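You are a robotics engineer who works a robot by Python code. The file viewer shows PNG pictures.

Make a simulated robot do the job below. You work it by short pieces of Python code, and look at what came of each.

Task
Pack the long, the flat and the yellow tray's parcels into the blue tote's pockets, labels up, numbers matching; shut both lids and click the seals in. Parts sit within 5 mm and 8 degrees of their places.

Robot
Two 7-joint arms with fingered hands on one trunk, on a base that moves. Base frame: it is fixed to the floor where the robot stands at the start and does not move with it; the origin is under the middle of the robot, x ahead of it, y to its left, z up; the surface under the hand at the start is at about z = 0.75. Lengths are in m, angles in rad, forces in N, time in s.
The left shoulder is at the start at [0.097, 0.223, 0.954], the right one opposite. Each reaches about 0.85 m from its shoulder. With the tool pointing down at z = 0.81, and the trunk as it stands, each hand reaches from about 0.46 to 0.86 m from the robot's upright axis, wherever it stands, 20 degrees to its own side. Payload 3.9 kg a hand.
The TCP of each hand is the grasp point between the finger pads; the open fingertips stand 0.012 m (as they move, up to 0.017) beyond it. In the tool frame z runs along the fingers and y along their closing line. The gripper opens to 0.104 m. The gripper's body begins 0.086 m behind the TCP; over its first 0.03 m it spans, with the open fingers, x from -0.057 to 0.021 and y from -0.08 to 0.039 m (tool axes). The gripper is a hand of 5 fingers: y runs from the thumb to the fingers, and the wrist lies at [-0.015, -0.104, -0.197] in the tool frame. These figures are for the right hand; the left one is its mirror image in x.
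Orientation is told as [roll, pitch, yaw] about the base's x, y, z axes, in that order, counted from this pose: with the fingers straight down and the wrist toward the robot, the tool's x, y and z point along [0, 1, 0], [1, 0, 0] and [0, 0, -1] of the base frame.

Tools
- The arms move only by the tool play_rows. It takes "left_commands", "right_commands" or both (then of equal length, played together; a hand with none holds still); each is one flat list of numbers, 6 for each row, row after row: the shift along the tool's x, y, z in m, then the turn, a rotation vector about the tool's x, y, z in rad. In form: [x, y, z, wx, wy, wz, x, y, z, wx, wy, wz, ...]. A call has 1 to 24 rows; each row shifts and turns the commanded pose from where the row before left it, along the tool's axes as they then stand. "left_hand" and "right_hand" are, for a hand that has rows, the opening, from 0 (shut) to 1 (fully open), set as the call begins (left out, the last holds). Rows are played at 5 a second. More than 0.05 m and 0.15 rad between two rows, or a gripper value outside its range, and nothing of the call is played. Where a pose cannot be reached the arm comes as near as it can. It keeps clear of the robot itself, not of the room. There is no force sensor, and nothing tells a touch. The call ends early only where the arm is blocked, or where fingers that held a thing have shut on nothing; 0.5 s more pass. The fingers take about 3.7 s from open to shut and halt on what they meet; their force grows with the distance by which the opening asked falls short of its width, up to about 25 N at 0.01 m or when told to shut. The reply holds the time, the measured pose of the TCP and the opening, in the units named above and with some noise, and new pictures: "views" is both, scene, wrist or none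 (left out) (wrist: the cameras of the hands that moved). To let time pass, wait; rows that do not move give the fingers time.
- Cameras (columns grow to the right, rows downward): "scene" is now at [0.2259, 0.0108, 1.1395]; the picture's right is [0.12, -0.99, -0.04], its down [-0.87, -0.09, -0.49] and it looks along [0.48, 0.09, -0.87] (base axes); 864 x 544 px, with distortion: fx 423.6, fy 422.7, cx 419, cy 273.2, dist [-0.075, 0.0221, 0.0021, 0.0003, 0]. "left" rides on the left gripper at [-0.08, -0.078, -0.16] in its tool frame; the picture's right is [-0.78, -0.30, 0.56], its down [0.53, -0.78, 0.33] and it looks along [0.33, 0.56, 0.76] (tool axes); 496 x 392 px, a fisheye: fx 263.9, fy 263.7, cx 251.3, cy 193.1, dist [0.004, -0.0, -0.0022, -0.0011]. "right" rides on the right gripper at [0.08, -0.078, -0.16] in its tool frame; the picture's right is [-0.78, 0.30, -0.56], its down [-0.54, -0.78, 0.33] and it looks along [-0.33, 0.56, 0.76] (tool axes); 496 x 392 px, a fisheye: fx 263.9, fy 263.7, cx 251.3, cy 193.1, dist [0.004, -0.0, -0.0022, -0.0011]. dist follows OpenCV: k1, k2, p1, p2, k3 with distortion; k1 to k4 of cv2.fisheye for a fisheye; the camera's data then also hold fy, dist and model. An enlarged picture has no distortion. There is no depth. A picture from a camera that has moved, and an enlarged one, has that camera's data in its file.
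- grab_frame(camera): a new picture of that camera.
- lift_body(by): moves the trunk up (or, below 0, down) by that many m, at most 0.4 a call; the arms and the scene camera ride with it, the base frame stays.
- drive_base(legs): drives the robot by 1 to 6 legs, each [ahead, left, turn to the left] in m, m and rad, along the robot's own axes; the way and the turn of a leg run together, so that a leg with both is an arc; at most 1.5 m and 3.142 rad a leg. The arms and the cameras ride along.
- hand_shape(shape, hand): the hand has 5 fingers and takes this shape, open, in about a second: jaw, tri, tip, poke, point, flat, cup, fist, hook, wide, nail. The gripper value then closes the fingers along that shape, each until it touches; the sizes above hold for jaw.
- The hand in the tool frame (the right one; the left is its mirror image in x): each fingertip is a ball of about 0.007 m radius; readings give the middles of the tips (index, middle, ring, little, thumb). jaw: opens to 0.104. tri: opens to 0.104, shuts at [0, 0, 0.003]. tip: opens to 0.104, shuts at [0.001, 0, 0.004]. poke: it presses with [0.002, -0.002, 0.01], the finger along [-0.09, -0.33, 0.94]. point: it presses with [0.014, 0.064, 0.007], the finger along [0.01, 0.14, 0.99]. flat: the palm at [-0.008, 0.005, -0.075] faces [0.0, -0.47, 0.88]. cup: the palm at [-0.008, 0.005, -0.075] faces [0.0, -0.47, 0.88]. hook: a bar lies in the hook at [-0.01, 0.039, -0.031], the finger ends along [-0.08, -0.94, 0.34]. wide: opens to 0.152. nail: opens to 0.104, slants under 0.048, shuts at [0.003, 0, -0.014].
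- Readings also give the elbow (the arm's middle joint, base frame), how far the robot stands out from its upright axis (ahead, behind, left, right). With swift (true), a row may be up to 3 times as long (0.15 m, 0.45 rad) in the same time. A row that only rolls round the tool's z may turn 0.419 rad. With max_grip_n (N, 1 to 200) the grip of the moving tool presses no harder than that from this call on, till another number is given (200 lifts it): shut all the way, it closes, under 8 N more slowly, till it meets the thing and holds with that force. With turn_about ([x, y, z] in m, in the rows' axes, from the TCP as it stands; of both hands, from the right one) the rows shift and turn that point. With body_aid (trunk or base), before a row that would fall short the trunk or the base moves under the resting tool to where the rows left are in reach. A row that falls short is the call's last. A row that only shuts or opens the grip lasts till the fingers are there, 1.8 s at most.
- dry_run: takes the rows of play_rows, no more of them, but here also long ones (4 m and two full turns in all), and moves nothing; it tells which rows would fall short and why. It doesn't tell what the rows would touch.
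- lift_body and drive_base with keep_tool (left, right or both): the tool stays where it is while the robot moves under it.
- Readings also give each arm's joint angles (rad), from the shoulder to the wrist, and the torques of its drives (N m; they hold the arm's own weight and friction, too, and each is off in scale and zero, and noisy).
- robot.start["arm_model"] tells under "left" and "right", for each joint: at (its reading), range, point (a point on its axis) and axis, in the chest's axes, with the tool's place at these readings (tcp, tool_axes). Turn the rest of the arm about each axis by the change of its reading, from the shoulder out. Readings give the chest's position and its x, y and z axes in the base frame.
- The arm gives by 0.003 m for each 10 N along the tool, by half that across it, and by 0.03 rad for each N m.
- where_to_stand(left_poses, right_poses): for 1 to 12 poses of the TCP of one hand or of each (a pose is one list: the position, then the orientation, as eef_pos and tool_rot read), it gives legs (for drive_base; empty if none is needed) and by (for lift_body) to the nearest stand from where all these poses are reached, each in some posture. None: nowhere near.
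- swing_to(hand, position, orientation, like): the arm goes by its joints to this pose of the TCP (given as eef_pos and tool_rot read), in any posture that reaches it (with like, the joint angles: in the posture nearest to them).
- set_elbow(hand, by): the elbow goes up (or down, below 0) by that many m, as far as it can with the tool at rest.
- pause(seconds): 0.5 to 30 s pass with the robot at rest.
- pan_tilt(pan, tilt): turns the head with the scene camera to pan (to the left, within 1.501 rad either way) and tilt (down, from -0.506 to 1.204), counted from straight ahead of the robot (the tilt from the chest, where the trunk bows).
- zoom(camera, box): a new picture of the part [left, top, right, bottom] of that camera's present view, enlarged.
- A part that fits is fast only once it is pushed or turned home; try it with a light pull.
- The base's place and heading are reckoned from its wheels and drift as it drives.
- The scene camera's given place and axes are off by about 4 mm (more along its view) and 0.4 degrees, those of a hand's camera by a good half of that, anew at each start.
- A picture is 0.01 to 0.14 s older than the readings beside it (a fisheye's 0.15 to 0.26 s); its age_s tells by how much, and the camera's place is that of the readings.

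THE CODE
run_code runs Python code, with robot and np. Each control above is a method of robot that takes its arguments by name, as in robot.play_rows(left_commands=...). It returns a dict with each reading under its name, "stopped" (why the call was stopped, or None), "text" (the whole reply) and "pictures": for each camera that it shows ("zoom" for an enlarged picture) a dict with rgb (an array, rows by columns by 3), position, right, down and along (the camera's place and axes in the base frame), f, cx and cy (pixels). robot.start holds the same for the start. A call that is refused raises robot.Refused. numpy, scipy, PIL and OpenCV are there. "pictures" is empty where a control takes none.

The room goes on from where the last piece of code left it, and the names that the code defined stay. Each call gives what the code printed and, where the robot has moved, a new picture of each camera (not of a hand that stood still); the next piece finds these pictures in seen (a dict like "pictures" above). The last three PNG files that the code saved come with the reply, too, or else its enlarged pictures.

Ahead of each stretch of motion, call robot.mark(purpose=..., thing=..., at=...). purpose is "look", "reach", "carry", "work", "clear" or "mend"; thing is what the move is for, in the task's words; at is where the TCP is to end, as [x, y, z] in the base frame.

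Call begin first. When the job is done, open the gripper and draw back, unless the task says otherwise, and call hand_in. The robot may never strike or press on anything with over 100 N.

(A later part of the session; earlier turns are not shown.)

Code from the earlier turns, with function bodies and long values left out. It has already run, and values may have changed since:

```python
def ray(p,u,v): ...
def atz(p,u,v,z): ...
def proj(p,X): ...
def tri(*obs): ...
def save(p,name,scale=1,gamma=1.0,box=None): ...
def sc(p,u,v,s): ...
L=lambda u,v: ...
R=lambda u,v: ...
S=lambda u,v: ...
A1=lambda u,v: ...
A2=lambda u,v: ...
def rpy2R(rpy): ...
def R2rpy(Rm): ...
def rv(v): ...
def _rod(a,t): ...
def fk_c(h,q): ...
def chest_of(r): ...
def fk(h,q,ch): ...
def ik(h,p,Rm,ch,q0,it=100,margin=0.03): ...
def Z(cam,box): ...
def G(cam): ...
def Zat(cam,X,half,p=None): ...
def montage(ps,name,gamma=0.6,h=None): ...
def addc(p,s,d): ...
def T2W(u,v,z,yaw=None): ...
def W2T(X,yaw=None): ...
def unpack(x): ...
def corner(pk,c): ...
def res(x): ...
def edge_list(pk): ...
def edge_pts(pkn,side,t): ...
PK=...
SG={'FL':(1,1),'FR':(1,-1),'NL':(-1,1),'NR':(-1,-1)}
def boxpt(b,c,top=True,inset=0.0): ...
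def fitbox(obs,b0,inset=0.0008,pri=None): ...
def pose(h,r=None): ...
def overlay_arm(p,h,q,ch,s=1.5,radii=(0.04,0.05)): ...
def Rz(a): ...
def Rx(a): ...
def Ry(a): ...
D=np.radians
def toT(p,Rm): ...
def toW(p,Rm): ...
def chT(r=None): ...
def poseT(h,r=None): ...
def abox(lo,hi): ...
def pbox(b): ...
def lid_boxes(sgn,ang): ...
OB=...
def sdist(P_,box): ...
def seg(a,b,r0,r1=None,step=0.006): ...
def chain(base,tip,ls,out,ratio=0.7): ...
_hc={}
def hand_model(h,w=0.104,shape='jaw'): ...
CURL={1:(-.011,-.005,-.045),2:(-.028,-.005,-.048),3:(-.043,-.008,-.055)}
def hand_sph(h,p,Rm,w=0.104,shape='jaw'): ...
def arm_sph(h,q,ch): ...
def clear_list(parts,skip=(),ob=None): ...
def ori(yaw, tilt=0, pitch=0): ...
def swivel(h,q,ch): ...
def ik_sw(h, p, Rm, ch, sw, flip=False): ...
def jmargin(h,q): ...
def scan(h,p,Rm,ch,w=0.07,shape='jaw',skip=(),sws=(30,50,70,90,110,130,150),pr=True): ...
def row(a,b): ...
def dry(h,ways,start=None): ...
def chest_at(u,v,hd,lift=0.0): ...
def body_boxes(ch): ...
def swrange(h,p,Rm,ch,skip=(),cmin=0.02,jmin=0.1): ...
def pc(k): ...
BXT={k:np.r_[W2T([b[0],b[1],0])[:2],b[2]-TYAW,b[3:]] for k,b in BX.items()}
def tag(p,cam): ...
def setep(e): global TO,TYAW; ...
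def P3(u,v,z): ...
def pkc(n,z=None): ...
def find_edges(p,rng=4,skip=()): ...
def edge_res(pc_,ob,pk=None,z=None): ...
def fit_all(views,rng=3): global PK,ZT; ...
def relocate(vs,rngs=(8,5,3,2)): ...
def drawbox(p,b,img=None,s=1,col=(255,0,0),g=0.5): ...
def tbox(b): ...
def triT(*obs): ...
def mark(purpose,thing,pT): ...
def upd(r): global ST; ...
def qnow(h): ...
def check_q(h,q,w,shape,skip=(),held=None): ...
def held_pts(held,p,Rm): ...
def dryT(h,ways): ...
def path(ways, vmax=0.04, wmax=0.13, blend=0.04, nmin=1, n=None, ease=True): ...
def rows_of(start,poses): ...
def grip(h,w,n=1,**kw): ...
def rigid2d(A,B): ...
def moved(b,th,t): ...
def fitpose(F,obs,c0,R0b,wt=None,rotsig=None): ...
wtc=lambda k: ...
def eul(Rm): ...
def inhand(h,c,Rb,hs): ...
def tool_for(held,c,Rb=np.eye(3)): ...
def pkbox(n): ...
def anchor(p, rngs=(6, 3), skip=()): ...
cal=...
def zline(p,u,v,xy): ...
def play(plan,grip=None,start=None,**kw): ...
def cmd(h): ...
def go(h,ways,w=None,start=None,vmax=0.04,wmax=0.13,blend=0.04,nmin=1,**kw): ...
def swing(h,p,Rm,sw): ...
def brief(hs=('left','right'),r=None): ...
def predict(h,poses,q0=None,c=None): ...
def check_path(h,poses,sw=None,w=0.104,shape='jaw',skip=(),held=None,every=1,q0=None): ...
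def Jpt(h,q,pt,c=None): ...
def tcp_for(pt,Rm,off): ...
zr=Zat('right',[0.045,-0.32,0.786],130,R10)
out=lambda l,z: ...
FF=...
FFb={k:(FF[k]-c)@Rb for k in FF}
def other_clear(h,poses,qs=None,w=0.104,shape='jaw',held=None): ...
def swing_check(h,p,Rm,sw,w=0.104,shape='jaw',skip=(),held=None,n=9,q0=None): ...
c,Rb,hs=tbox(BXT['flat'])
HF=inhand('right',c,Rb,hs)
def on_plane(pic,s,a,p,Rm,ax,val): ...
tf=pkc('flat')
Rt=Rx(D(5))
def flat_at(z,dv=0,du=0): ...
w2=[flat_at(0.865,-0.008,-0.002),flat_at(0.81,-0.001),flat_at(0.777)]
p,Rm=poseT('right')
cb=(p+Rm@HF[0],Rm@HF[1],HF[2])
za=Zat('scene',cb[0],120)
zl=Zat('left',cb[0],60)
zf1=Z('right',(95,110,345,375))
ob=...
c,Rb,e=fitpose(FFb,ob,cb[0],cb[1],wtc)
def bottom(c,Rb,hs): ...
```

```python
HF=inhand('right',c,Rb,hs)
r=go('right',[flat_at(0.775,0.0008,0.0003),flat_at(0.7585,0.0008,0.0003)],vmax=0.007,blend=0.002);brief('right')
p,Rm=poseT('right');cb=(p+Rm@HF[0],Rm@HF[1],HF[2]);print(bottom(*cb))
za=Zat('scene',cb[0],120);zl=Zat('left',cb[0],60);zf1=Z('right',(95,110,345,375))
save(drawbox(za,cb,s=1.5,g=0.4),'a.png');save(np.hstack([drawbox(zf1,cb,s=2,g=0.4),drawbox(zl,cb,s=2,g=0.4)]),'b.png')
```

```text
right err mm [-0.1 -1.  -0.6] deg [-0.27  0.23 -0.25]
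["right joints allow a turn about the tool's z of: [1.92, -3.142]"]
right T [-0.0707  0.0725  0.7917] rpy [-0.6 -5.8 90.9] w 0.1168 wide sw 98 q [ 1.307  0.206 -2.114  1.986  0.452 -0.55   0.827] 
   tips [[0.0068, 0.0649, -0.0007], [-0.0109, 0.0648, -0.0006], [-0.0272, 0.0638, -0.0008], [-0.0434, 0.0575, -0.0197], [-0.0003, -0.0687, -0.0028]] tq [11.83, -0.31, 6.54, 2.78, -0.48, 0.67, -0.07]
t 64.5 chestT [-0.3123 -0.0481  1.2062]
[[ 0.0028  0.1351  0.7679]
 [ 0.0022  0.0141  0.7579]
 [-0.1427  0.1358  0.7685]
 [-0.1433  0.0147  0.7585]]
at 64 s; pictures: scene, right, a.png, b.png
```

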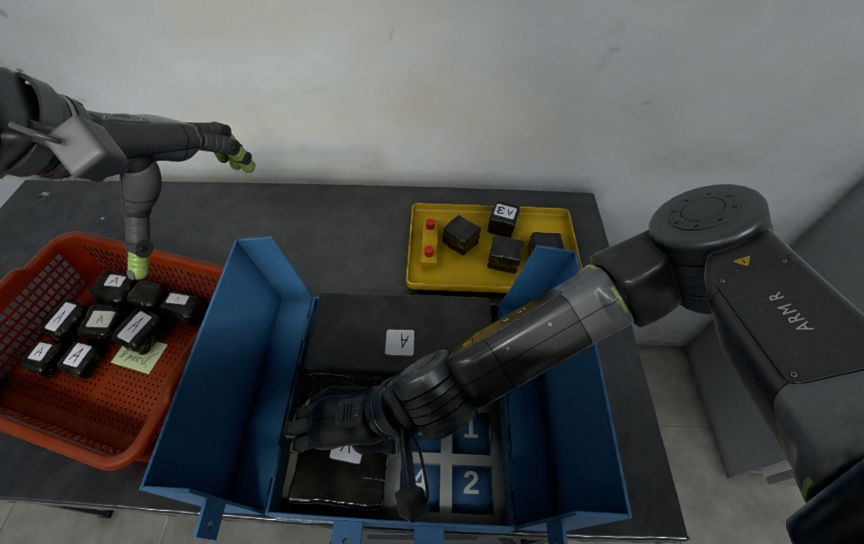

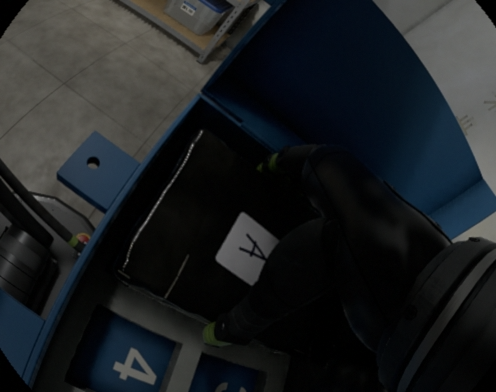

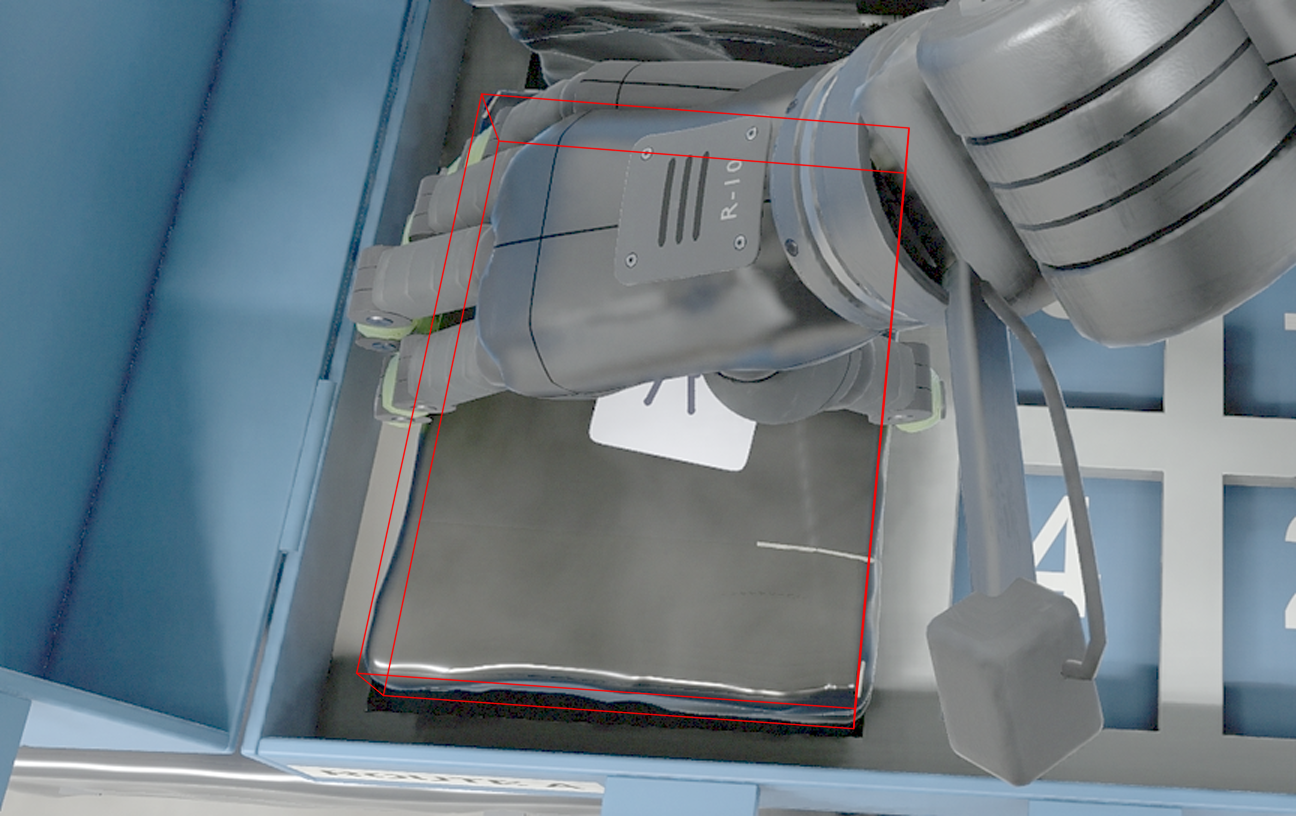

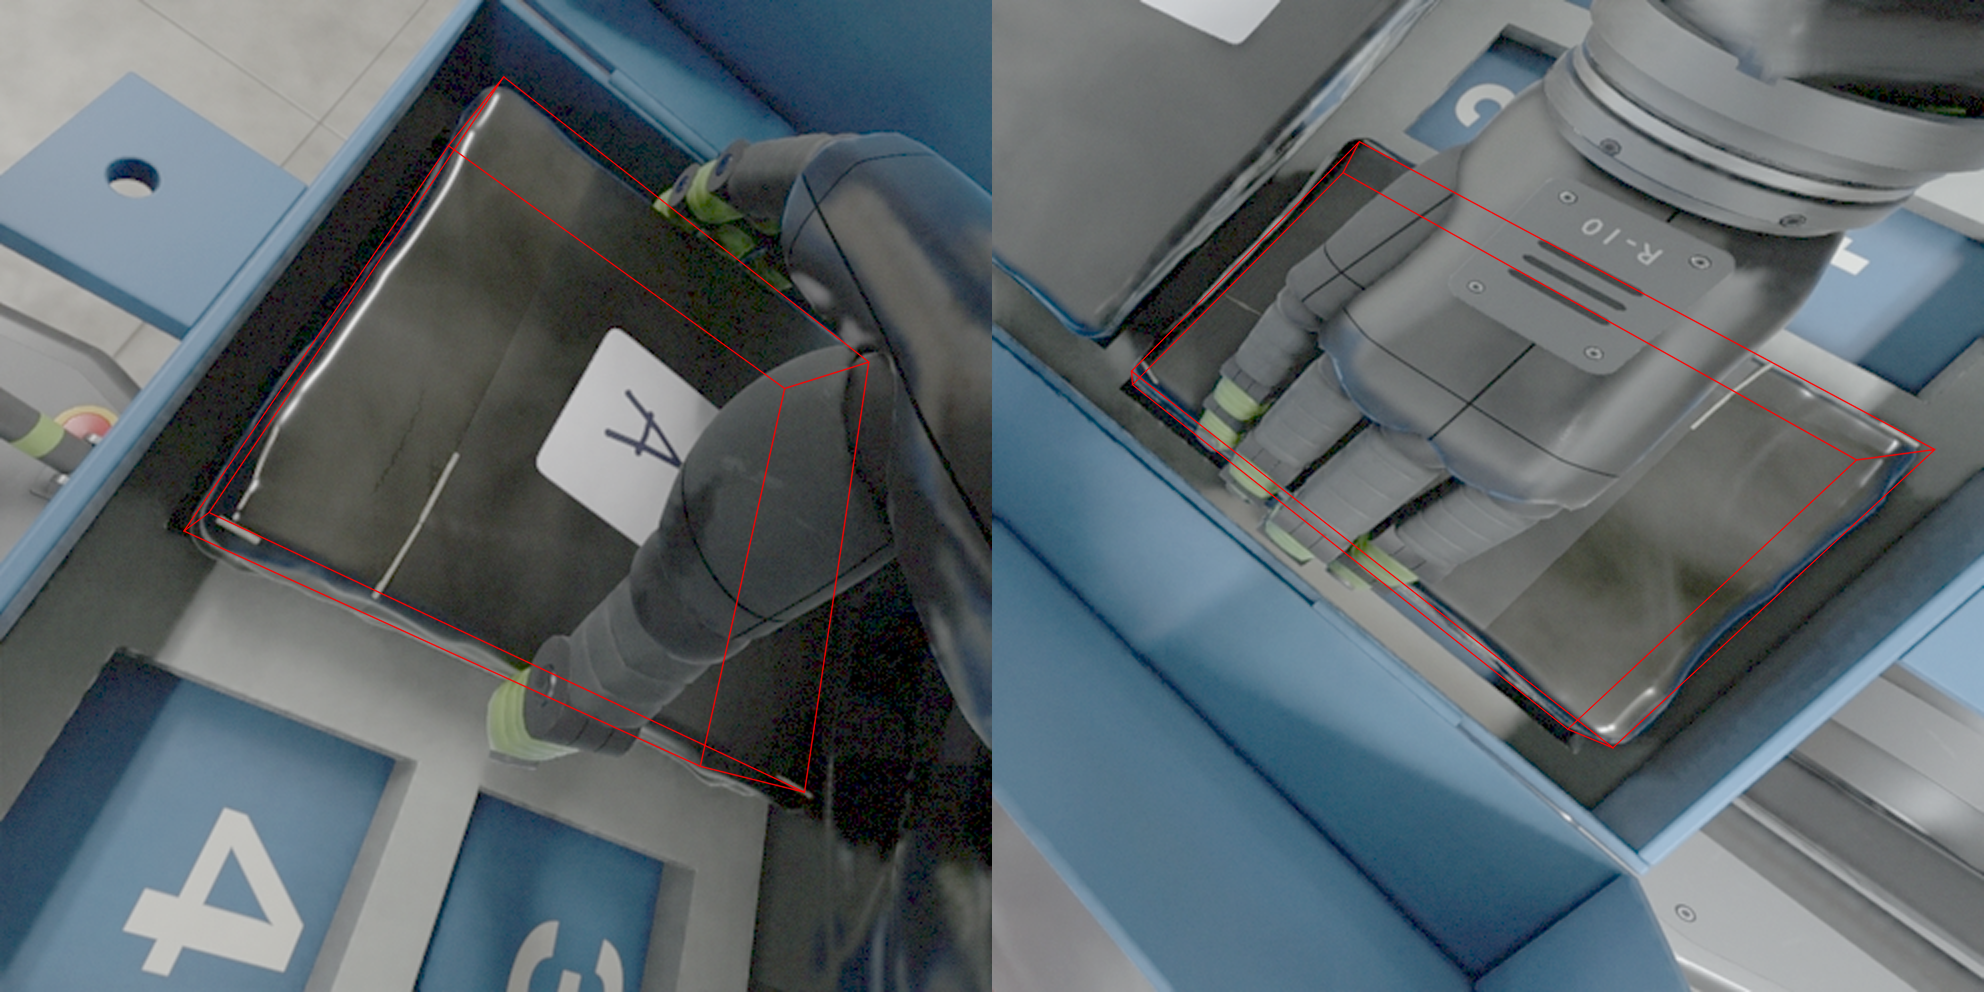

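```python
p0,R0_=cmd('right')
mark("clear","flat parcel",(-0.04,0.03,0.93))
r=play({'right':[(p0+[0,-0.0005,-0.001],R0_)]*2},{'right':0.127});brief('right')
r=go('right',[(p0+[0,-0.001,0.045],R0_),(np.array([-0.05,0.04,0.92]),ori(85,0,3))],vmax=0.03,blend=0.015);brief('right')
H11=G('scene');za=Zat('scene',pkc('flat',0.79),120,H11);zf1=Zat('right',pkc('flat',0.79),130);zl=Zat('left',pkc('flat',0.79),60)
cb=(np.r_[tf[:2],0.7535+0.019],np.eye(3),HF[2])
save(drawbox(za,cb,s=1.5,g=0.4),'a.png');save(np.hstack([drawbox(zf1,cb,s=2,g=0.4),drawbox(zl,cb,s=2,g=0.4)]),'b.png')
```

```text
right err mm [ 0.7 -0.6 -1.5] deg [-0.33  0.23  0.04]
["right joints allow a turn about the tool's z of: [1.92, -3.142]"]
right T [-0.0699  0.0724  0.7898] rpy [-0.6 -5.7 91.2] w 0.1273 wide sw 98 q [ 1.309  0.206 -2.115  1.983  0.454 -0.546  0.824] 
   tips [[0.0071, 0.0686, -0.004], [-0.0109, 0.0678, -0.0017], [-0.0271, 0.0685, -0.0034], [-0.0429, 0.0601, -0.0211], [0.0003, -0.0731, -0.0048]] tq [11.5, -0.35, 6.61, 3.19, -0.39, 0.51, 0.06]
t 65.3 chestT [-0.3124 -0.0484  1.2062]
right err mm [-0.7  0.  -1.8] deg [-0.19  0.02  0.04]
["right joints allow a turn about the tool's z of: [2.094, -0.349]"]
right T [-0.0507  0.04    0.9182] rpy [ 0.  -2.8 85. ] w 0.1277 wide sw 107 q [ 1.679  0.302 -2.009  2.255  0.803 -0.654  0.89 ] 
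   tips [[0.0071, 0.0697, -0.0044], [-0.0108, 0.0695, -0.0034], [-0.028, 0.0707, -0.0064], [-0.0415, 0.0649, -0.0251], [0.0, -0.071, -0.0053]] tq [12.88, -0.09, 6.43, 0.79, -0.32, 0.52, 0.02]
t 67.2 chestT [-0.3124 -0.0486  1.2061]
at 67 s; pictures: scene, right, a.png, b.png
```

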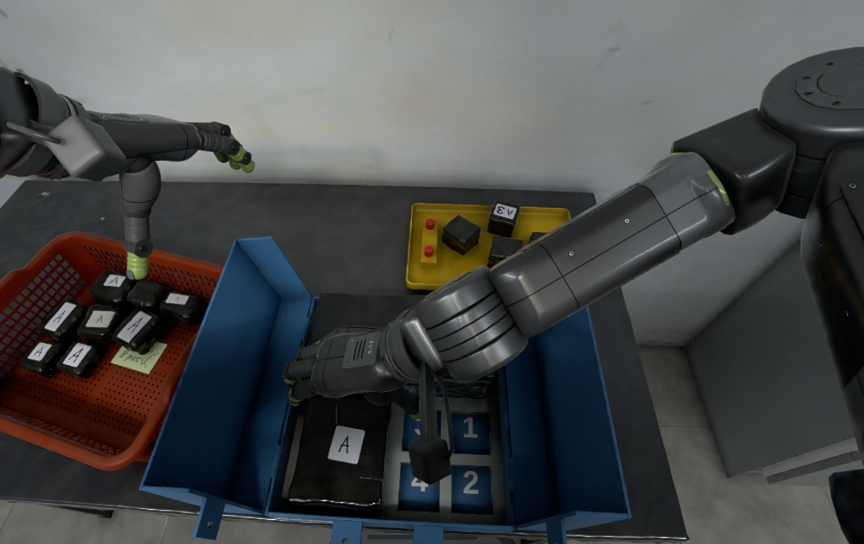

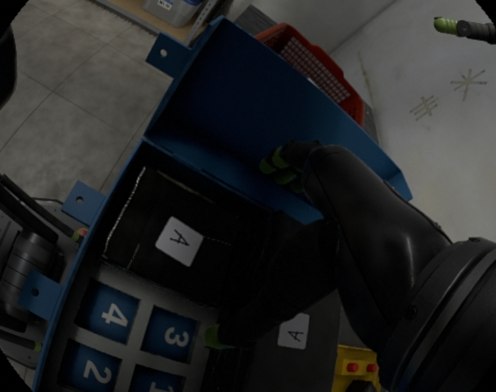

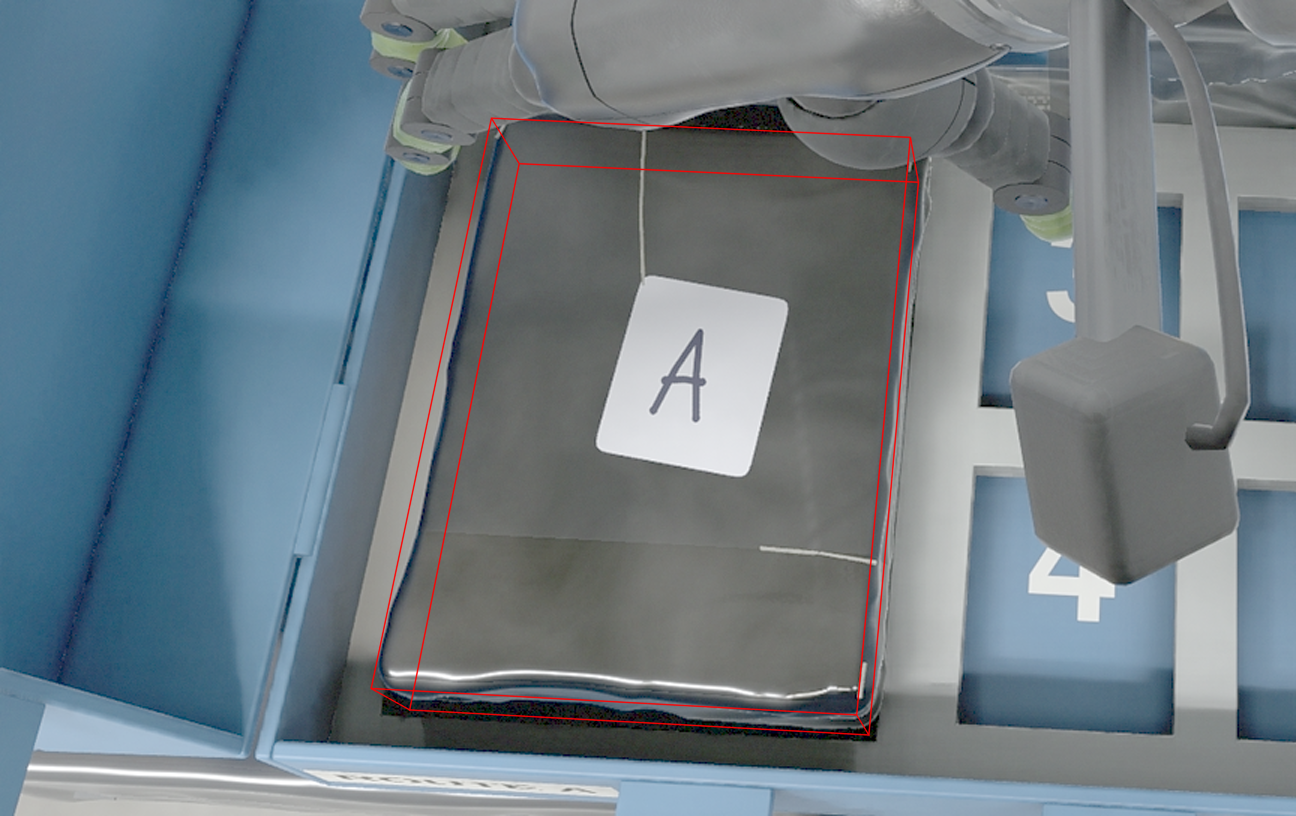

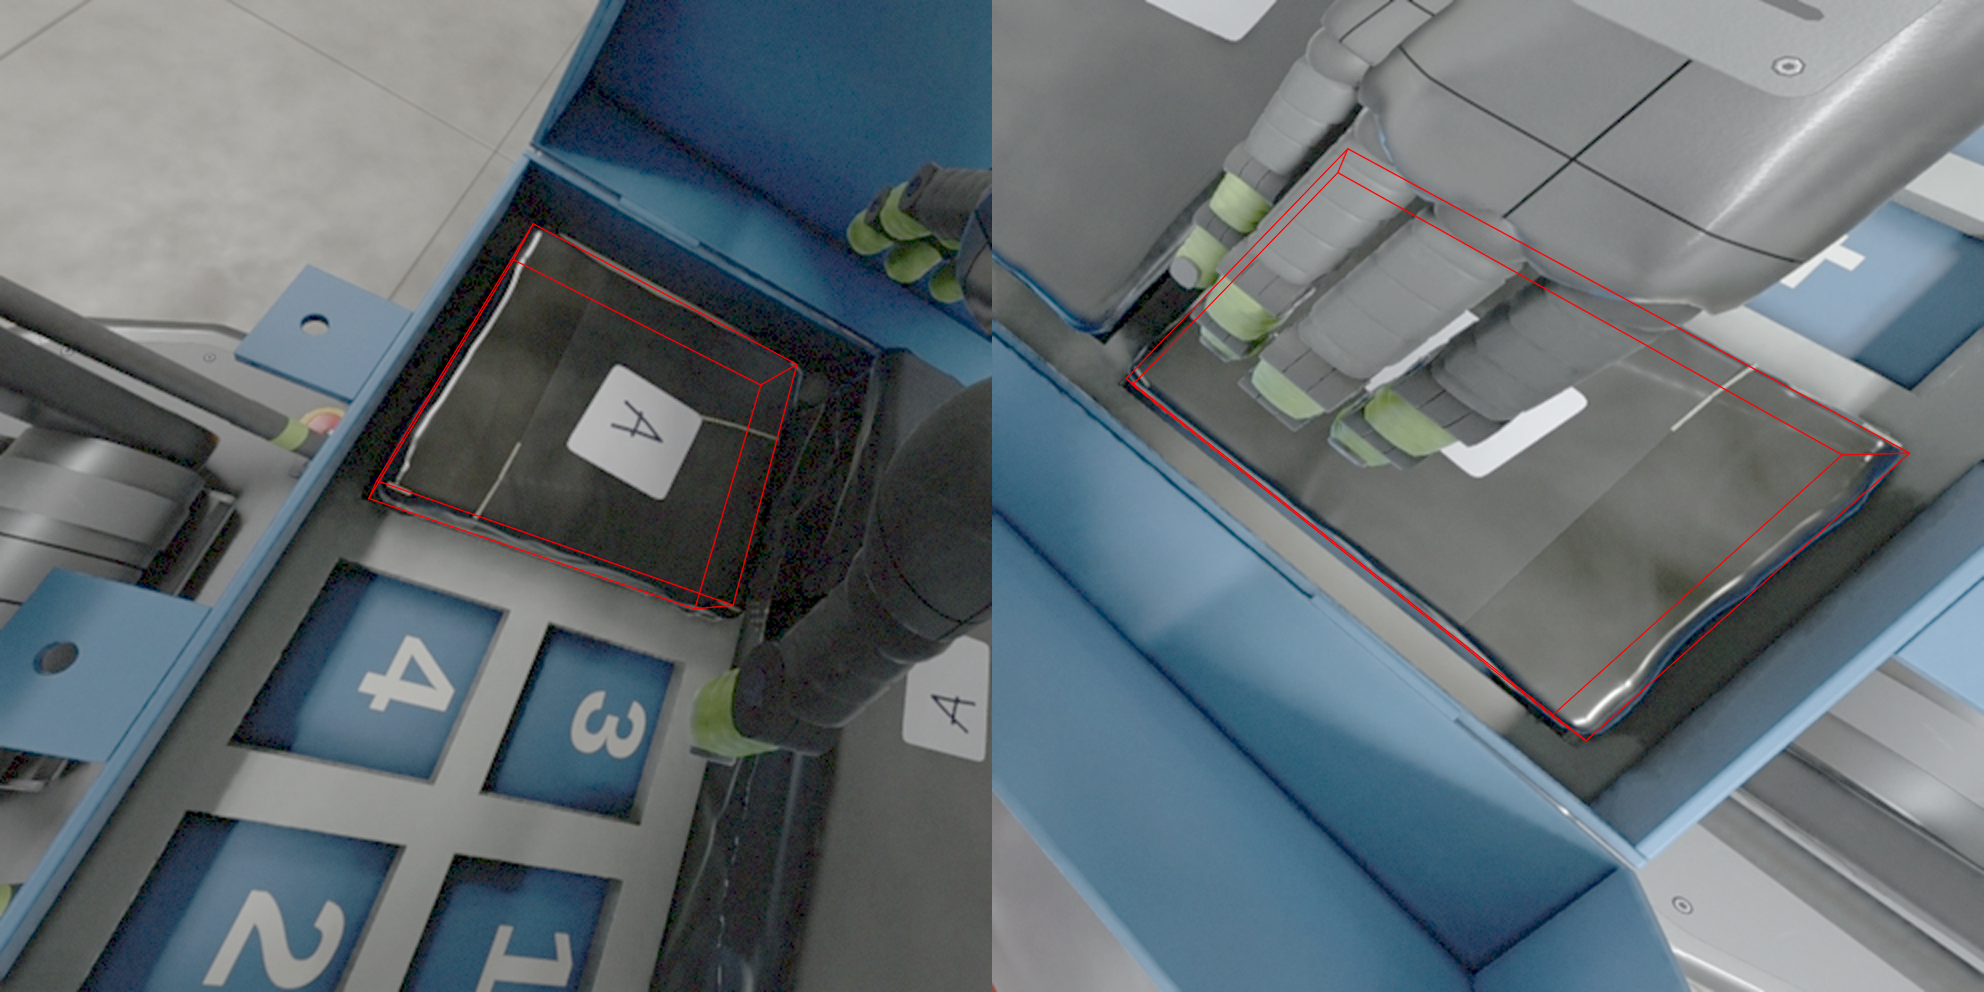

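```python
for p_ in(za,zf1):anchor(p_,skip=('long','flat'))
ob=[(zf1,2,{'apex':(661,442),'f1':(626,402),'f2':(612,424),'s2':(520,444),'s3':(474,517),'lNR':(566,442),'lNL':(619,364),'lFR':(664,499),'cNR1':(386,484),'cNR2':(412,493)}),
(za,1.5,{'apex':(700,331),'f1':(653,412),'f2':(696,419),'s2':(760,548),'s3':(877,563),'lNR':(746,476),'lNL':(596,447),'lFR':(788,302),'cNR1':(860,696),'cNR2':(863,663)}),(zl,2,{'s2':(1672-992,431),'s3':(1755-992,366)})]
c,Rb,e=fitpose(FFb,ob,cb[0],cb[1],wtc);print(c,eul(Rb),e,'want',cb[0]);print(bottom(c,Rb,hs))
OB['pflat']=(c,Rb,hs)
mark("reach","small parcels (three-finger grip)",np.r_[pc('D')[:2],0.787])
upd(robot.hand_shape(shape='tri',hand='right'));brief('right')
p,Rm=poseT('right');za=Zat('scene',p+[0,0,0.03],100);zl=Zat('left',p+[0,0,0.03],70);zf1=Z('right',(170,110,370,375))
save(za,'a.png',1.5,0.45);montage([zf1,zl],'b.png',0.45,h=900)
```

```text
anchor scene 35 [-0.1 -0.1  0.4 -0.  -0.3  0. ] rms 1.03
anchor right 53 [-0.3  0.4  0.9  4.8 -2.7  0.8] rms 0.92
[-0.0692  0.0739  0.7769] [ 0.3   1.24 -0.27] [0.6 0.  0.6 0.3 1.  1.2 0.9 1.3 0.1 1.  0.7 1.1 0.8 0.6 0.5 1.2 0.7 0.6 1.2 0.7 1.3 1.6] want [-0.0704  0.0758  0.7725]
[[ 0.0034  0.1344  0.7564]
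 [ 0.0028  0.0129  0.7557]
 [-0.1421  0.1351  0.7595]
 [-0.1427  0.0136  0.7589]]
right T [-0.0504  0.0402  0.918 ] rpy [-0.1 -2.8 85. ] w 0.0956 tri sw 107 q [ 1.679  0.3   -2.011  2.253  0.803 -0.654  0.89 ] 
   tips [[0.0088, 0.0598, 0.0035], [-0.0092, 0.06, 0.0032], [-0.0245, -0.0069, -0.0527], [-0.0359, -0.0091, -0.0554], [-0.0004, -0.0593, 0.0005]] tq [12.35, 0.16, 6.4, 1.09, -0.41, 0.6, 0.01]
t 68.1 chestT [-0.3123 -0.0486  1.2061]
at 68 s; pictures: scene, right, a.png, b.png
```

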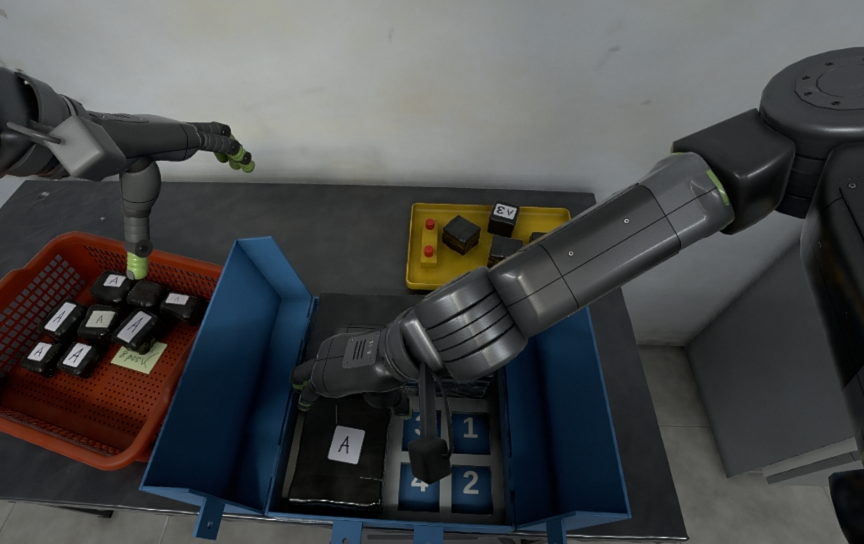

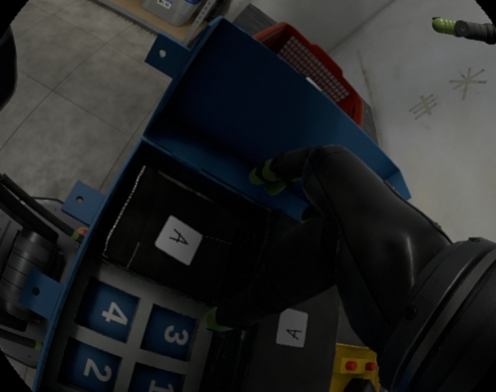

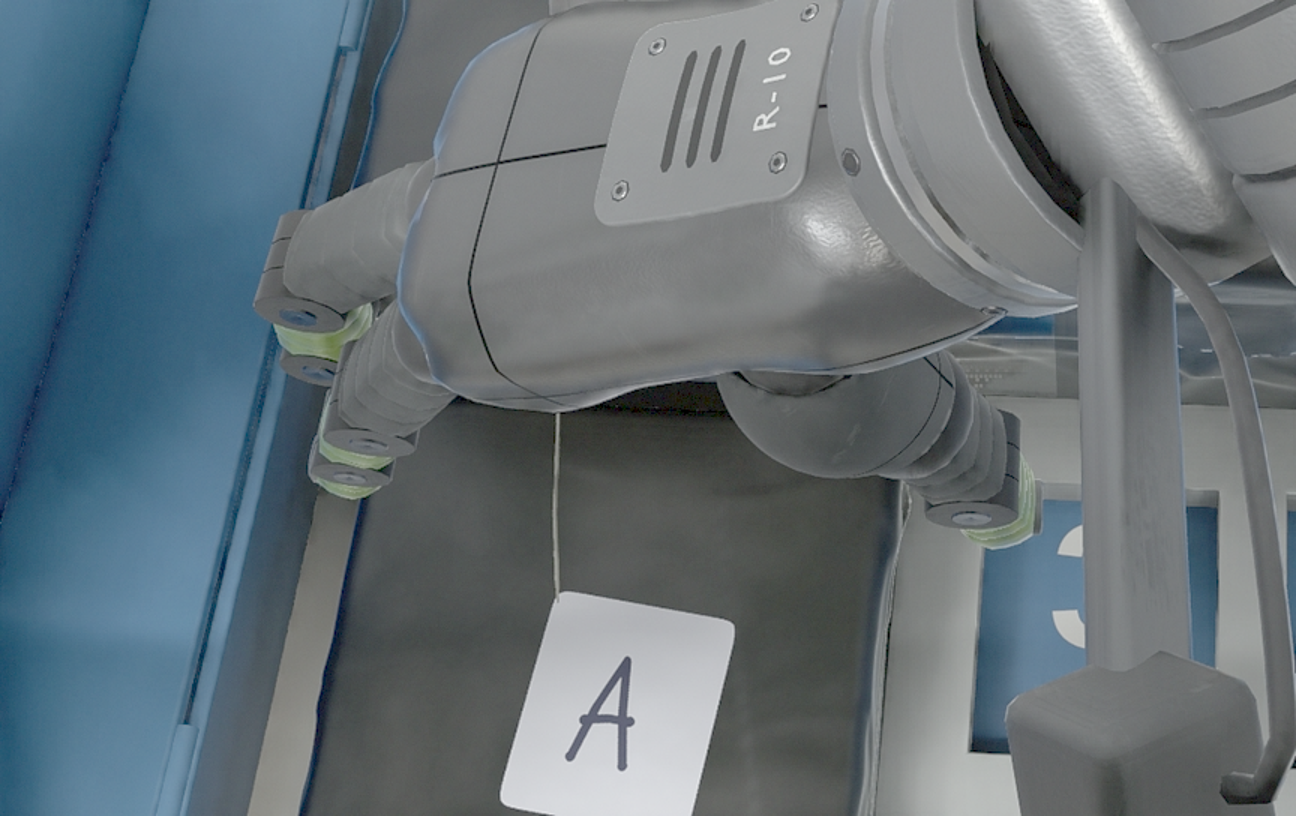

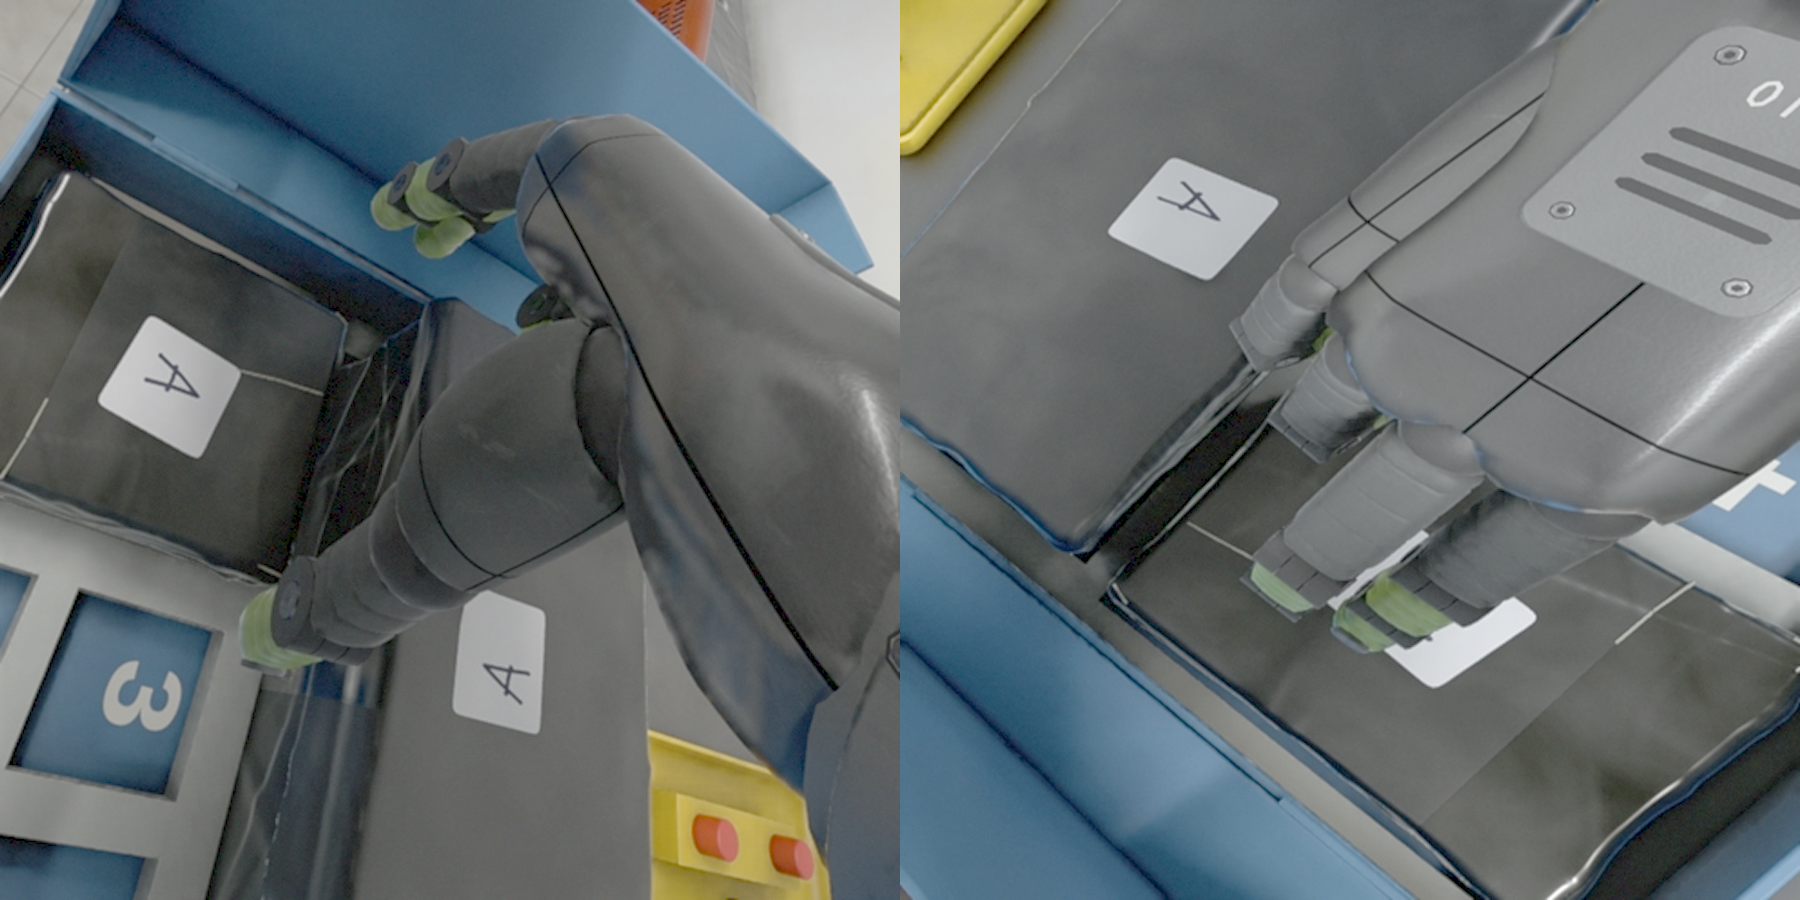

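```python
s9=900/496
for k,o in {'s2':[(zf1,s9,48,400),(zl,s9,1615-900,643)],'s3':[(zf1,s9,2,476),(zl,s9,1696-900,581)],'lNL':[(zf1,s9,152,317),(zl,s9,1434-900,688),(za,1.5,501,802)],'lNR':[(zf1,s9,97,402),(zl,s9,1537-900,617)],'s1':[(zf1,s9,322,393),(zl,s9,1186-900,522)],
 'apex':[(zf1,s9,199,397),(za,1.5,628,660)],'f1':[(zf1,s9,160,355),(za,1.5,570,758)],'lFR':[(zf1,s9,202,458),(za,1.5,733,623)],
 'long apex':[(zf1,s9,484,669),(zl,s9,1219-900,220)],'long f1':[(zf1,s9,529,665),(zl,s9,1159-900,197)],'long f2':[(zf1,s9,522,702),(zl,s9,1183-900,181)]}.items():
    X,e=triT(*o);print(k,X,np.round(np.array(e)*1000,1),'before z',FF.get(k,[0,0,0.854])[2])
p,Rm=poseT('right')
for k,a,x in [('mPIP',(298,317),0.000),('mDIP',(316,374),-0.001),('iPIP',(369,445),0.017),('iDIP',(350,478),0.016),('tIP',(970,519),0.009)]:print(k,on_plane(za,1.5,a,p,Rm,0,x))
```

```text
s2 [-0.1072  0.0444  0.7964] [0.8 0.8] before z 0.7884732434589584
s3 [-0.1093  0.0148  0.7989] [0.3 0.3] before z 0.7876810615243296
lNL [-0.0855  0.0899  0.7969] [0.9 1.  1. ] before z 0.7905262905264256
lNR [-0.0907  0.0504  0.7959] [0.4 0.4] before z 0.7900169291600413
s1 [-0.0008  0.0923  0.7969] [0.1 0.1] before z 0.854
apex [-0.0569  0.0648  0.8042] [0.4 0.4] before z 0.7894137053193218
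f1 [-0.0772  0.0745  0.8025] [0.4 0.4] before z 0.7894025833502348
lFR [-0.0489  0.0422  0.8082] [0.6 0.6] before z 0.7897315543507187
long apex [ 0.0539 -0.0034  0.8614] [0.8 0.8] before z 0.854
long f1 [0.074  0.0009 0.864 ] [1. 1.] before z 0.854
long f2 [ 0.0723 -0.0101  0.8627] [0. 0.] before z 0.854
mPIP [ 0.      0.0634 -0.0435]
mDIP [-0.001   0.0666 -0.0121]
iPIP [ 0.017   0.0474 -0.0345]
iDIP [ 0.016   0.0554 -0.0106]
tIP [ 0.009  -0.0555 -0.0177]
at 68 s; pictures: none, as the robot has not moved
```

```python
OB['pflat']=(np.r_[c[:2],0.773],np.eye(3),hs)
_hc.clear()
MCP=[(.011,.020,-.072),(-.010,.028,-.075),(-.028,.020,-.077),(-.044,.011,-.083)]
LS=[(.045,.0252,.0165),(.049,.030,.0175),(.046,.027,.0165),(.040,.022,.015)]
TH=dict(base=(0,-.027,-.10),ls=[.052,.035,.0205],ratio=1.0)
def hand_model(h,w=0.104,shape='jaw'):
    key=(h,round(w,4),shape)
    if key in _hc:return _hc[key]
    y=w/2+0.007;dz=-0.017*max(0,w-0.104)/0.048
    tips=[(.006,y,.0035+dz),(-.0115,y,.004+dz),(-.028,y+.001,dz),(-.043,y,-.012-.067*min(w,.104)+dz)]
    if shape=='tri':tips[:2]=[(.0088,y,.0035),(-.0092,y,.0035)]
    if shape=='tip':tips[0]=(.002,y,.004)
    parts={}
    for i,n in enumerate(['index','middle','ring','little']):
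        t=tips[i]
        if (shape=='tri' and i>=2) or (shape=='tip' and i>=1): t=CURL[i]
        c=chain(MCP[i],t,LS[i],(0,1,0.3),0.65)
        parts[n]=np.vstack([seg(c[0],c[1],.011,.0095),seg(c[1],c[2],.0095,.0085),seg(c[2],c[3],.008,.0073,.003)])
    c=chain(TH['base'],(0,-y-.001,.002+dz),TH['ls'],(0,-1,0),TH['ratio'])
    parts['thumb']=np.vstack([seg(c[0],c[1],.017,.012),seg(c[1],c[2],.011,.010),seg(c[2],c[3],.009,.008,.003)])
    parts['palm']=np.vstack([seg(MCP[i],(-.015+(MCP[i][0]+.015)*.7,-.045,-.12),.013,.018,.012) for i in range(4)])
    parts['neck']=seg((-.015,-.055,-.132),(-.015,-.104,-.197),.034,.045,.015)
    parts['cam']=np.vstack([seg((.02,-.075,-.158),(.08,-.082,-.168),.012,.012,.015),[[.084,-.085,-.170,.024]]])
    if h=='left':
        for v in parts.values():v[:,0]*=-1
    _hc[key]=parts;return parts
CURL={1:(-.010,-.004,-.048),2:(-.0245,-.007,-.0527),3:(-.036,-.009,-.0554)}
for i in(0,1):print([np.round(x,4) for x in chain(MCP[i],(0,.06,.0035),LS[i],(0,1,.3),.65)],[np.round(x,4) for x in chain(MCP[i],(0,.032,.0035),LS[i],(0,1,.3),.65)])
HS=np.array([0.0555,0.050,0.042])/2
for k,yaw in [('C',77.4),('D',90),('B',50.2),('3',-18.2)]:
    b=BXT[k];OB['p'+k]=(np.array([b[0]+0.001,b[1]+0.0005,0.7755]),Rz(D(yaw)),HS)
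done=[]
for k,yaw,w in [('C',77.4,.066),('D',90,.07),('B',50.2,.066),('3',71.8,.064),('3',-18.2,.066)]:
    for tilt in(-25,-15,-7,0,7):
        Rm=ori(yaw,tilt);p=pc(k)+[0,0,0.0135]
        print(k,yaw,tilt,clear_list(hand_sph('right',p,Rm,w,'tri'),['p'+k]+done)[:2],swrange('right',p,Rm,chT()))
    done.append('p'+k)
for yaw,tilt,pit in [(90,-25,0),(90,-15,0),(90,-15,-6),(90,-25,-6),(90,-7,0),(0,0,15)]:
    p=pkc('3',0.80);print(yaw,tilt,pit);scan('right',p,ori(yaw,tilt,pit),chT(),0.055,'tri',sws=(90,100,110,120,130,140))
```

```text
[array([ 0.011,  0.02 , -0.072]), array([ 0.0058,  0.0446, -0.0347]), array([ 0.0024,  0.0549, -0.012 ]), array([-0.    ,  0.06  ,  0.0035])] [array([ 0.011,  0.02 , -0.072]), array([ 0.0064,  0.0448, -0.0346]), array([ 0.0025,  0.0414, -0.0099]), array([-0.    ,  0.032 ,  0.0035])]
[array([-0.01 ,  0.028, -0.075]), array([-0.0068,  0.064 , -0.042 ]), array([-0.0026,  0.0667, -0.0124]), array([-0.    ,  0.06  ,  0.0035])] [array([-0.01 ,  0.028, -0.075]), array([-0.0059,  0.056 , -0.0348]), array([-0.0019,  0.0462, -0.0066]), array([0.    , 0.032 , 0.0035])]
C 77.4 -25 [(-0.0256, 'cam', 'Rlid_top'), (-0.0088, 'cam', 'Rlid_far')]   none  1.30  
C 77.4 -15 [(-0.0256, 'cam', 'Rlid_top'), (-0.0234, 'cam', 'Rlid_far')]  70-120 1.14  
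C 77.4 -7 [(-0.008, 'cam', 'Rlid_far'), (-0.008, 'cam', 'Rlid_top')]  40-120 0.97  
C 77.4 0 [(0.0003, 'thumb', 'pD'), (0.0045, 'middle', 'pB')]  40-120 0.78  
C 77.4 7 [(-0.0003, 'thumb', 'pD'), (0.0039, 'middle', 'pB')]  30-120 0.49  
D 90 -25 [(0.0107, 'thumb', 'trayR'), (0.0208, 'index', 'trayfloor')]  30-110 1.02  
D 90 -15 [(0.0107, 'thumb', 'trayR'), (0.022, 'index', 'trayfloor')]  30-120 0.80  
D 90 -7 [(0.0106, 'thumb', 'trayR'), (0.0232, 'index', 'trayfloor')]  30-120 0.51  
D 90 0 [(0.0106, 'thumb', 'trayR'), (0.0234, 'middle', 'p3')]    unreach    
D 90 7 [(0.0106, 'thumb', 'trayR'), (0.0218, 'middle', 'p3')]    unreach    
B 50.2 -25 [(-0.0026, 'index', 'seal2'), (0.0045, 'index', 'holder')]   none  1.11  
B 50.2 -15 [(-0.0008, 'index', 'seal2'), (0.0046, 'index', 'holder')] 130-130 1.01  
B 50.2 -7 [(0.0009, 'index', 'seal2'), (0.005, 'index', 'holder')] 100-130 0.89  
B 50.2 0 [(0.0023, 'index', 'seal2'), (0.0055, 'index', 'holder')]  90-130 0.75  
B 50.2 7 [(0.0034, 'index', 'seal2'), (0.0062, 'index', 'holder')]  80-120 0.55  
3 71.8 -25 [(0.0077, 'middle', 'trayF'), (0.0208, 'index', 'trayfloor')]  60-120 0.72  
3 71.8 -15 [(0.0062, 'middle', 'trayF'), (0.022, 'index', 'trayfloor')]  30-120 0.28  
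3 71.8 -7 [(0.0051, 'middle', 'trayF'), (0.0232, 'index', 'trayfloor')]    unreach    
3 71.8 0 [(0.0043, 'middle', 'trayF'), (0.0242, 'index', 'trayfloor')]    unreach    
3 71.8 7 [(0.0037, 'middle', 'trayF'), (0.0231, 'middle', 'trayfloor')]    unreach    
3 -18.2 -25 [(0.0002, 'index', 'trayF'), (0.0212, 'index', 'trayfloor')]    unreach    
3 -18.2 -15 [(0.0015, 'index', 'trayF'), (0.0224, 'index', 'trayfloor')] 100-130 0.28  
3 -18.2 -7 [(0.0025, 'index', 'trayF'), (0.0236, 'index', 'trayfloor')]  90-130 0.59  
3 -18.2 0 [(0.0022, 'middle', 'trayF'), (0.0242, 'middle', 'trayfloor')]  90-130 0.72  
3 -18.2 7 [(0.0011, 'middle', 'trayF'), (0.0231, 'middle', 'trayfloor')] 100-130 0.82  
90 -25 0
  hand [(0.0048, 'index', 'pflat'), (0.0178, 'index', 'insert'), (0.0287, 'little', 'plong')] 
  q4 2.27 90:j0.24 c0.002 | 100:j0.24 c0.013 | 110:j0.19 c0.018 | 120:j0.07 c0.018 | 130:j-0.03 c0.018 | 140:j-0.11 c0.018
90 -15 0
  hand [(0.0058, 'index', 'pflat'), (0.019, 'index', 'insert'), (0.0191, 'little', 'plong')] 
  q4 2.23 90:j0.29 c0.009 | 100:j0.29 c0.020 | 110:j0.26 c0.030 | 120:j0.13 c0.039 | 130:j0.02 c0.045 | 140:j-0.08 c0.048
90 -15 -6
  hand [(0.0027, 'middle', 'pflat'), (0.0155, 'index', 'insert'), (0.0191, 'little', 'plong')] 
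  q4 2.22 90:j0.30 c0.023 | 100:j0.30 c0.038 | 110:j0.28 c0.050 | 120:j0.16 c0.061 | 130:j0.05 c0.062 | 140:j-0.04 c0.062
90 -25 -6
  hand [(0.0017, 'index', 'pflat'), (0.0142, 'index', 'insert'), (0.0287, 'little', 'plong')] 
  q4 2.26 90:j0.25 c0.016 | 100:j0.25 c0.031 | 110:j0.21 c0.035 | 120:j0.10 c0.035 | 130:j0.01 c0.035 | 140:j-0.07 c0.035
90 -7 0
  hand [(0.0057, 'middle', 'pflat'), (0.0108, 'little', 'plong'), (0.0202, 'index', 'insert')] 
  q4 2.17 90:j0.34 c0.011 | 100:j0.34 c0.023 | 110:j0.30 c0.032 | 120:j0.16 c0.040 | 130:j0.04 c0.046 | 140:j-0.06 c0.049
0 0 15
  hand [(-0.004, 'middle', 'plong'), (0.0129, 'thumb', 'insert'), (0.0309, 'thumb', 'table')] 
  q4 2.15 90:j0.01 c0.040 | 100:j0.06 c0.052 | 110:j0.10 c0.063 | 120:j0.04 c0.071 | 130:j-0.07 c0.076 | 140:j-0.20 c0.076
at 68 s; pictures: none, as the robot has not moved
```

```python
c_=chT();bb=body_boxes(c_)
qpick=ik_sw('right',pc('C')+[0,0,0.12],ori(77),c_,100);qplace=ik_sw('left',pkc('1',0.92),ori(-90,-10,10),c_,110);print(qpick,qplace)
def hand_frames(P_,az,el,roll,dg=0.0115,dr=0.016,side=1):
    # giver: z along the label's normal; roll 0 = fingers on top, roll 90 = fingers far
    Rg=Rz(D(az))@Rx(D(el))@Ry(D(roll))@ori(90,0,90);n=Rg[:,2]
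    yr=-side*Rg[:,0];Rr=np.array([np.cross(yr,-n),yr,-n]).T
    return (np.array(P_)-dg*n,Rg),(np.array(P_)+dr*n,Rr)
def best(h,p,Rm,qref):
    b=None
    for sw in range(40,141,20):
        q=ik_sw(h,p,Rm,c_,sw)
        if q is None:return None
        if jmargin(h,q)<0.25 or abs(q[5])<0.3:continue
        d=np.linalg.norm(q-qref)
        if b is None or d<b[0]:
            A=arm_sph(h,q,c_);A.update(hand_sph(h,p,Rm))
            if clear_list(A,ob={k:v for k,v in OB.items() if 'lid' in k})[0][0]>0.045 and clear_list({k:v for k,v in A.items() if k not in('upper','elbow')},ob=bb)[0][0]>0.05:b=(round(d,2),sw)
    return b
out=[]
for P_ in [(u,v,z) for u in(0.12,0.22) for v in(-0.1,-0.02) for z in(1.02,1.1,1.17)]:
  for az in(-25,0,25):
    for el in(-30,0,30):
      for roll in(0,30,60,90):
        for side in(1,-1):
            g,r_=hand_frames(P_,az,el,roll,side=side);a=best('right',*g,qpick)
            if not a:continue
            b=best('left',*r_,qplace)
            if b:out.append((round(a[0]+b[0],2),P_,az,el,roll,side,a,b))
out.sort()
for o in out[:25]:print(o)
```

```text
[ 1.4773  0.5599 -1.7584  1.0415  2.1974 -0.9203 -1.0819] [ 1.6853  0.3955 -2.0769  2.0814  1.6786 -0.2969 -0.093 ]
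(np.float64(3.92), (0.22, -0.02, 1.17), 25, -30, 30, 1, (np.float64(0.98), 60), (np.float64(2.94), 120))
(np.float64(3.95), (0.22, -0.1, 1.17), 25, -30, 60, 1, (np.float64(1.39), 60), (np.float64(2.56), 120))
(np.float64(4.05), (0.22, -0.1, 1.1), 25, -30, 60, 1, (np.float64(1.35), 60), (np.float64(2.7), 120))
(np.float64(4.09), (0.22, -0.02, 1.17), 25, -30, 60, 1, (np.float64(1.39), 60), (np.float64(2.7), 100))
(np.float64(4.15), (0.22, -0.1, 1.02), 25, -30, 60, 1, (np.float64(1.29), 60), (np.float64(2.86), 120))
(np.float64(4.16), (0.22, -0.1, 1.1), 25, 0, 60, 1, (np.float64(1.71), 40), (np.float64(2.45), 120))
(np.float64(4.16), (0.22, -0.02, 1.1), 25, -30, 30, 1, (np.float64(0.98), 60), (np.float64(3.18), 100))
(np.float64(4.21), (0.22, -0.02, 1.1), 25, -30, 60, 1, (np.float64(1.31), 60), (np.float64(2.9), 100))
(np.float64(4.22), (0.12, -0.1, 1.17), 25, 30, 90, -1, (np.float64(2.58), 40), (np.float64(1.64), 60))
(np.float64(4.28), (0.22, -0.1, 1.17), 25, -30, 30, 1, (np.float64(1.42), 40), (np.float64(2.86), 120))
(np.float64(4.32), (0.22, -0.1, 1.17), 25, 0, 60, 1, (np.float64(1.76), 40), (np.float64(2.56), 120))
(np.float64(4.33), (0.22, -0.1, 1.1), 0, 0, 60, 1, (np.float64(2.07), 40), (np.float64(2.26), 100))
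(np.float64(4.38), (0.22, -0.1, 1.17), 0, -30, 60, 1, (np.float64(1.97), 80), (np.float64(2.41), 60))
(np.float64(4.41), (0.22, -0.1, 1.1), 25, -30, 30, 1, (np.float64(1.44), 40), (np.float64(2.97), 120))
(np.float64(4.42), (0.22, -0.02, 1.17), 25, 0, 60, 1, (np.float64(1.65), 40), (np.float64(2.77), 120))
(np.float64(4.5), (0.12, -0.1, 1.1), 25, -30, 90, 1, (np.float64(1.86), 100), (np.float64(2.64), 100))
(np.float64(4.51), (0.22, -0.02, 1.1), 25, -30, 90, 1, (np.float64(1.55), 100), (np.float64(2.96), 60))
(np.float64(4.58), (0.22, -0.1, 1.17), 0, 0, 60, 1, (np.float64(2.25), 40), (np.float64(2.33), 100))
(np.float64(4.59), (0.22, -0.1, 1.17), 0, -30, 30, 1, (np.float64(1.45), 60), (np.float64(3.14), 120))
(np.float64(4.71), (0.22, -0.1, 1.1), 0, -30, 30, 1, (np.float64(1.45), 60), (np.float64(3.26), 120))
(np.float64(4.72), (0.22, -0.1, 1.1), 25, -30, 90, 1, (np.float64(1.64), 80), (np.float64(3.08), 120))
(np.float64(4.73), (0.12, -0.1, 1.1), 25, -30, 30, 1, (np.float64(1.44), 60), (np.float64(3.29), 100))
(np.float64(4.73), (0.22, -0.02, 1.17), 25, 0, 90, 1, (np.float64(1.91), 60), (np.float64(2.82), 120))
(np.float64(4.74), (0.22, -0.1, 1.17), 25, -30, 90, 1, (np.float64(1.71), 80), (np.float64(3.03), 120))
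(np.float64(4.78), (0.22, -0.02, 1.17), 0, -30, 30, 1, (np.float64(1.42), 60), (np.float64(3.36), 120))
at 68 s; pictures: none, as the robot has not moved
```

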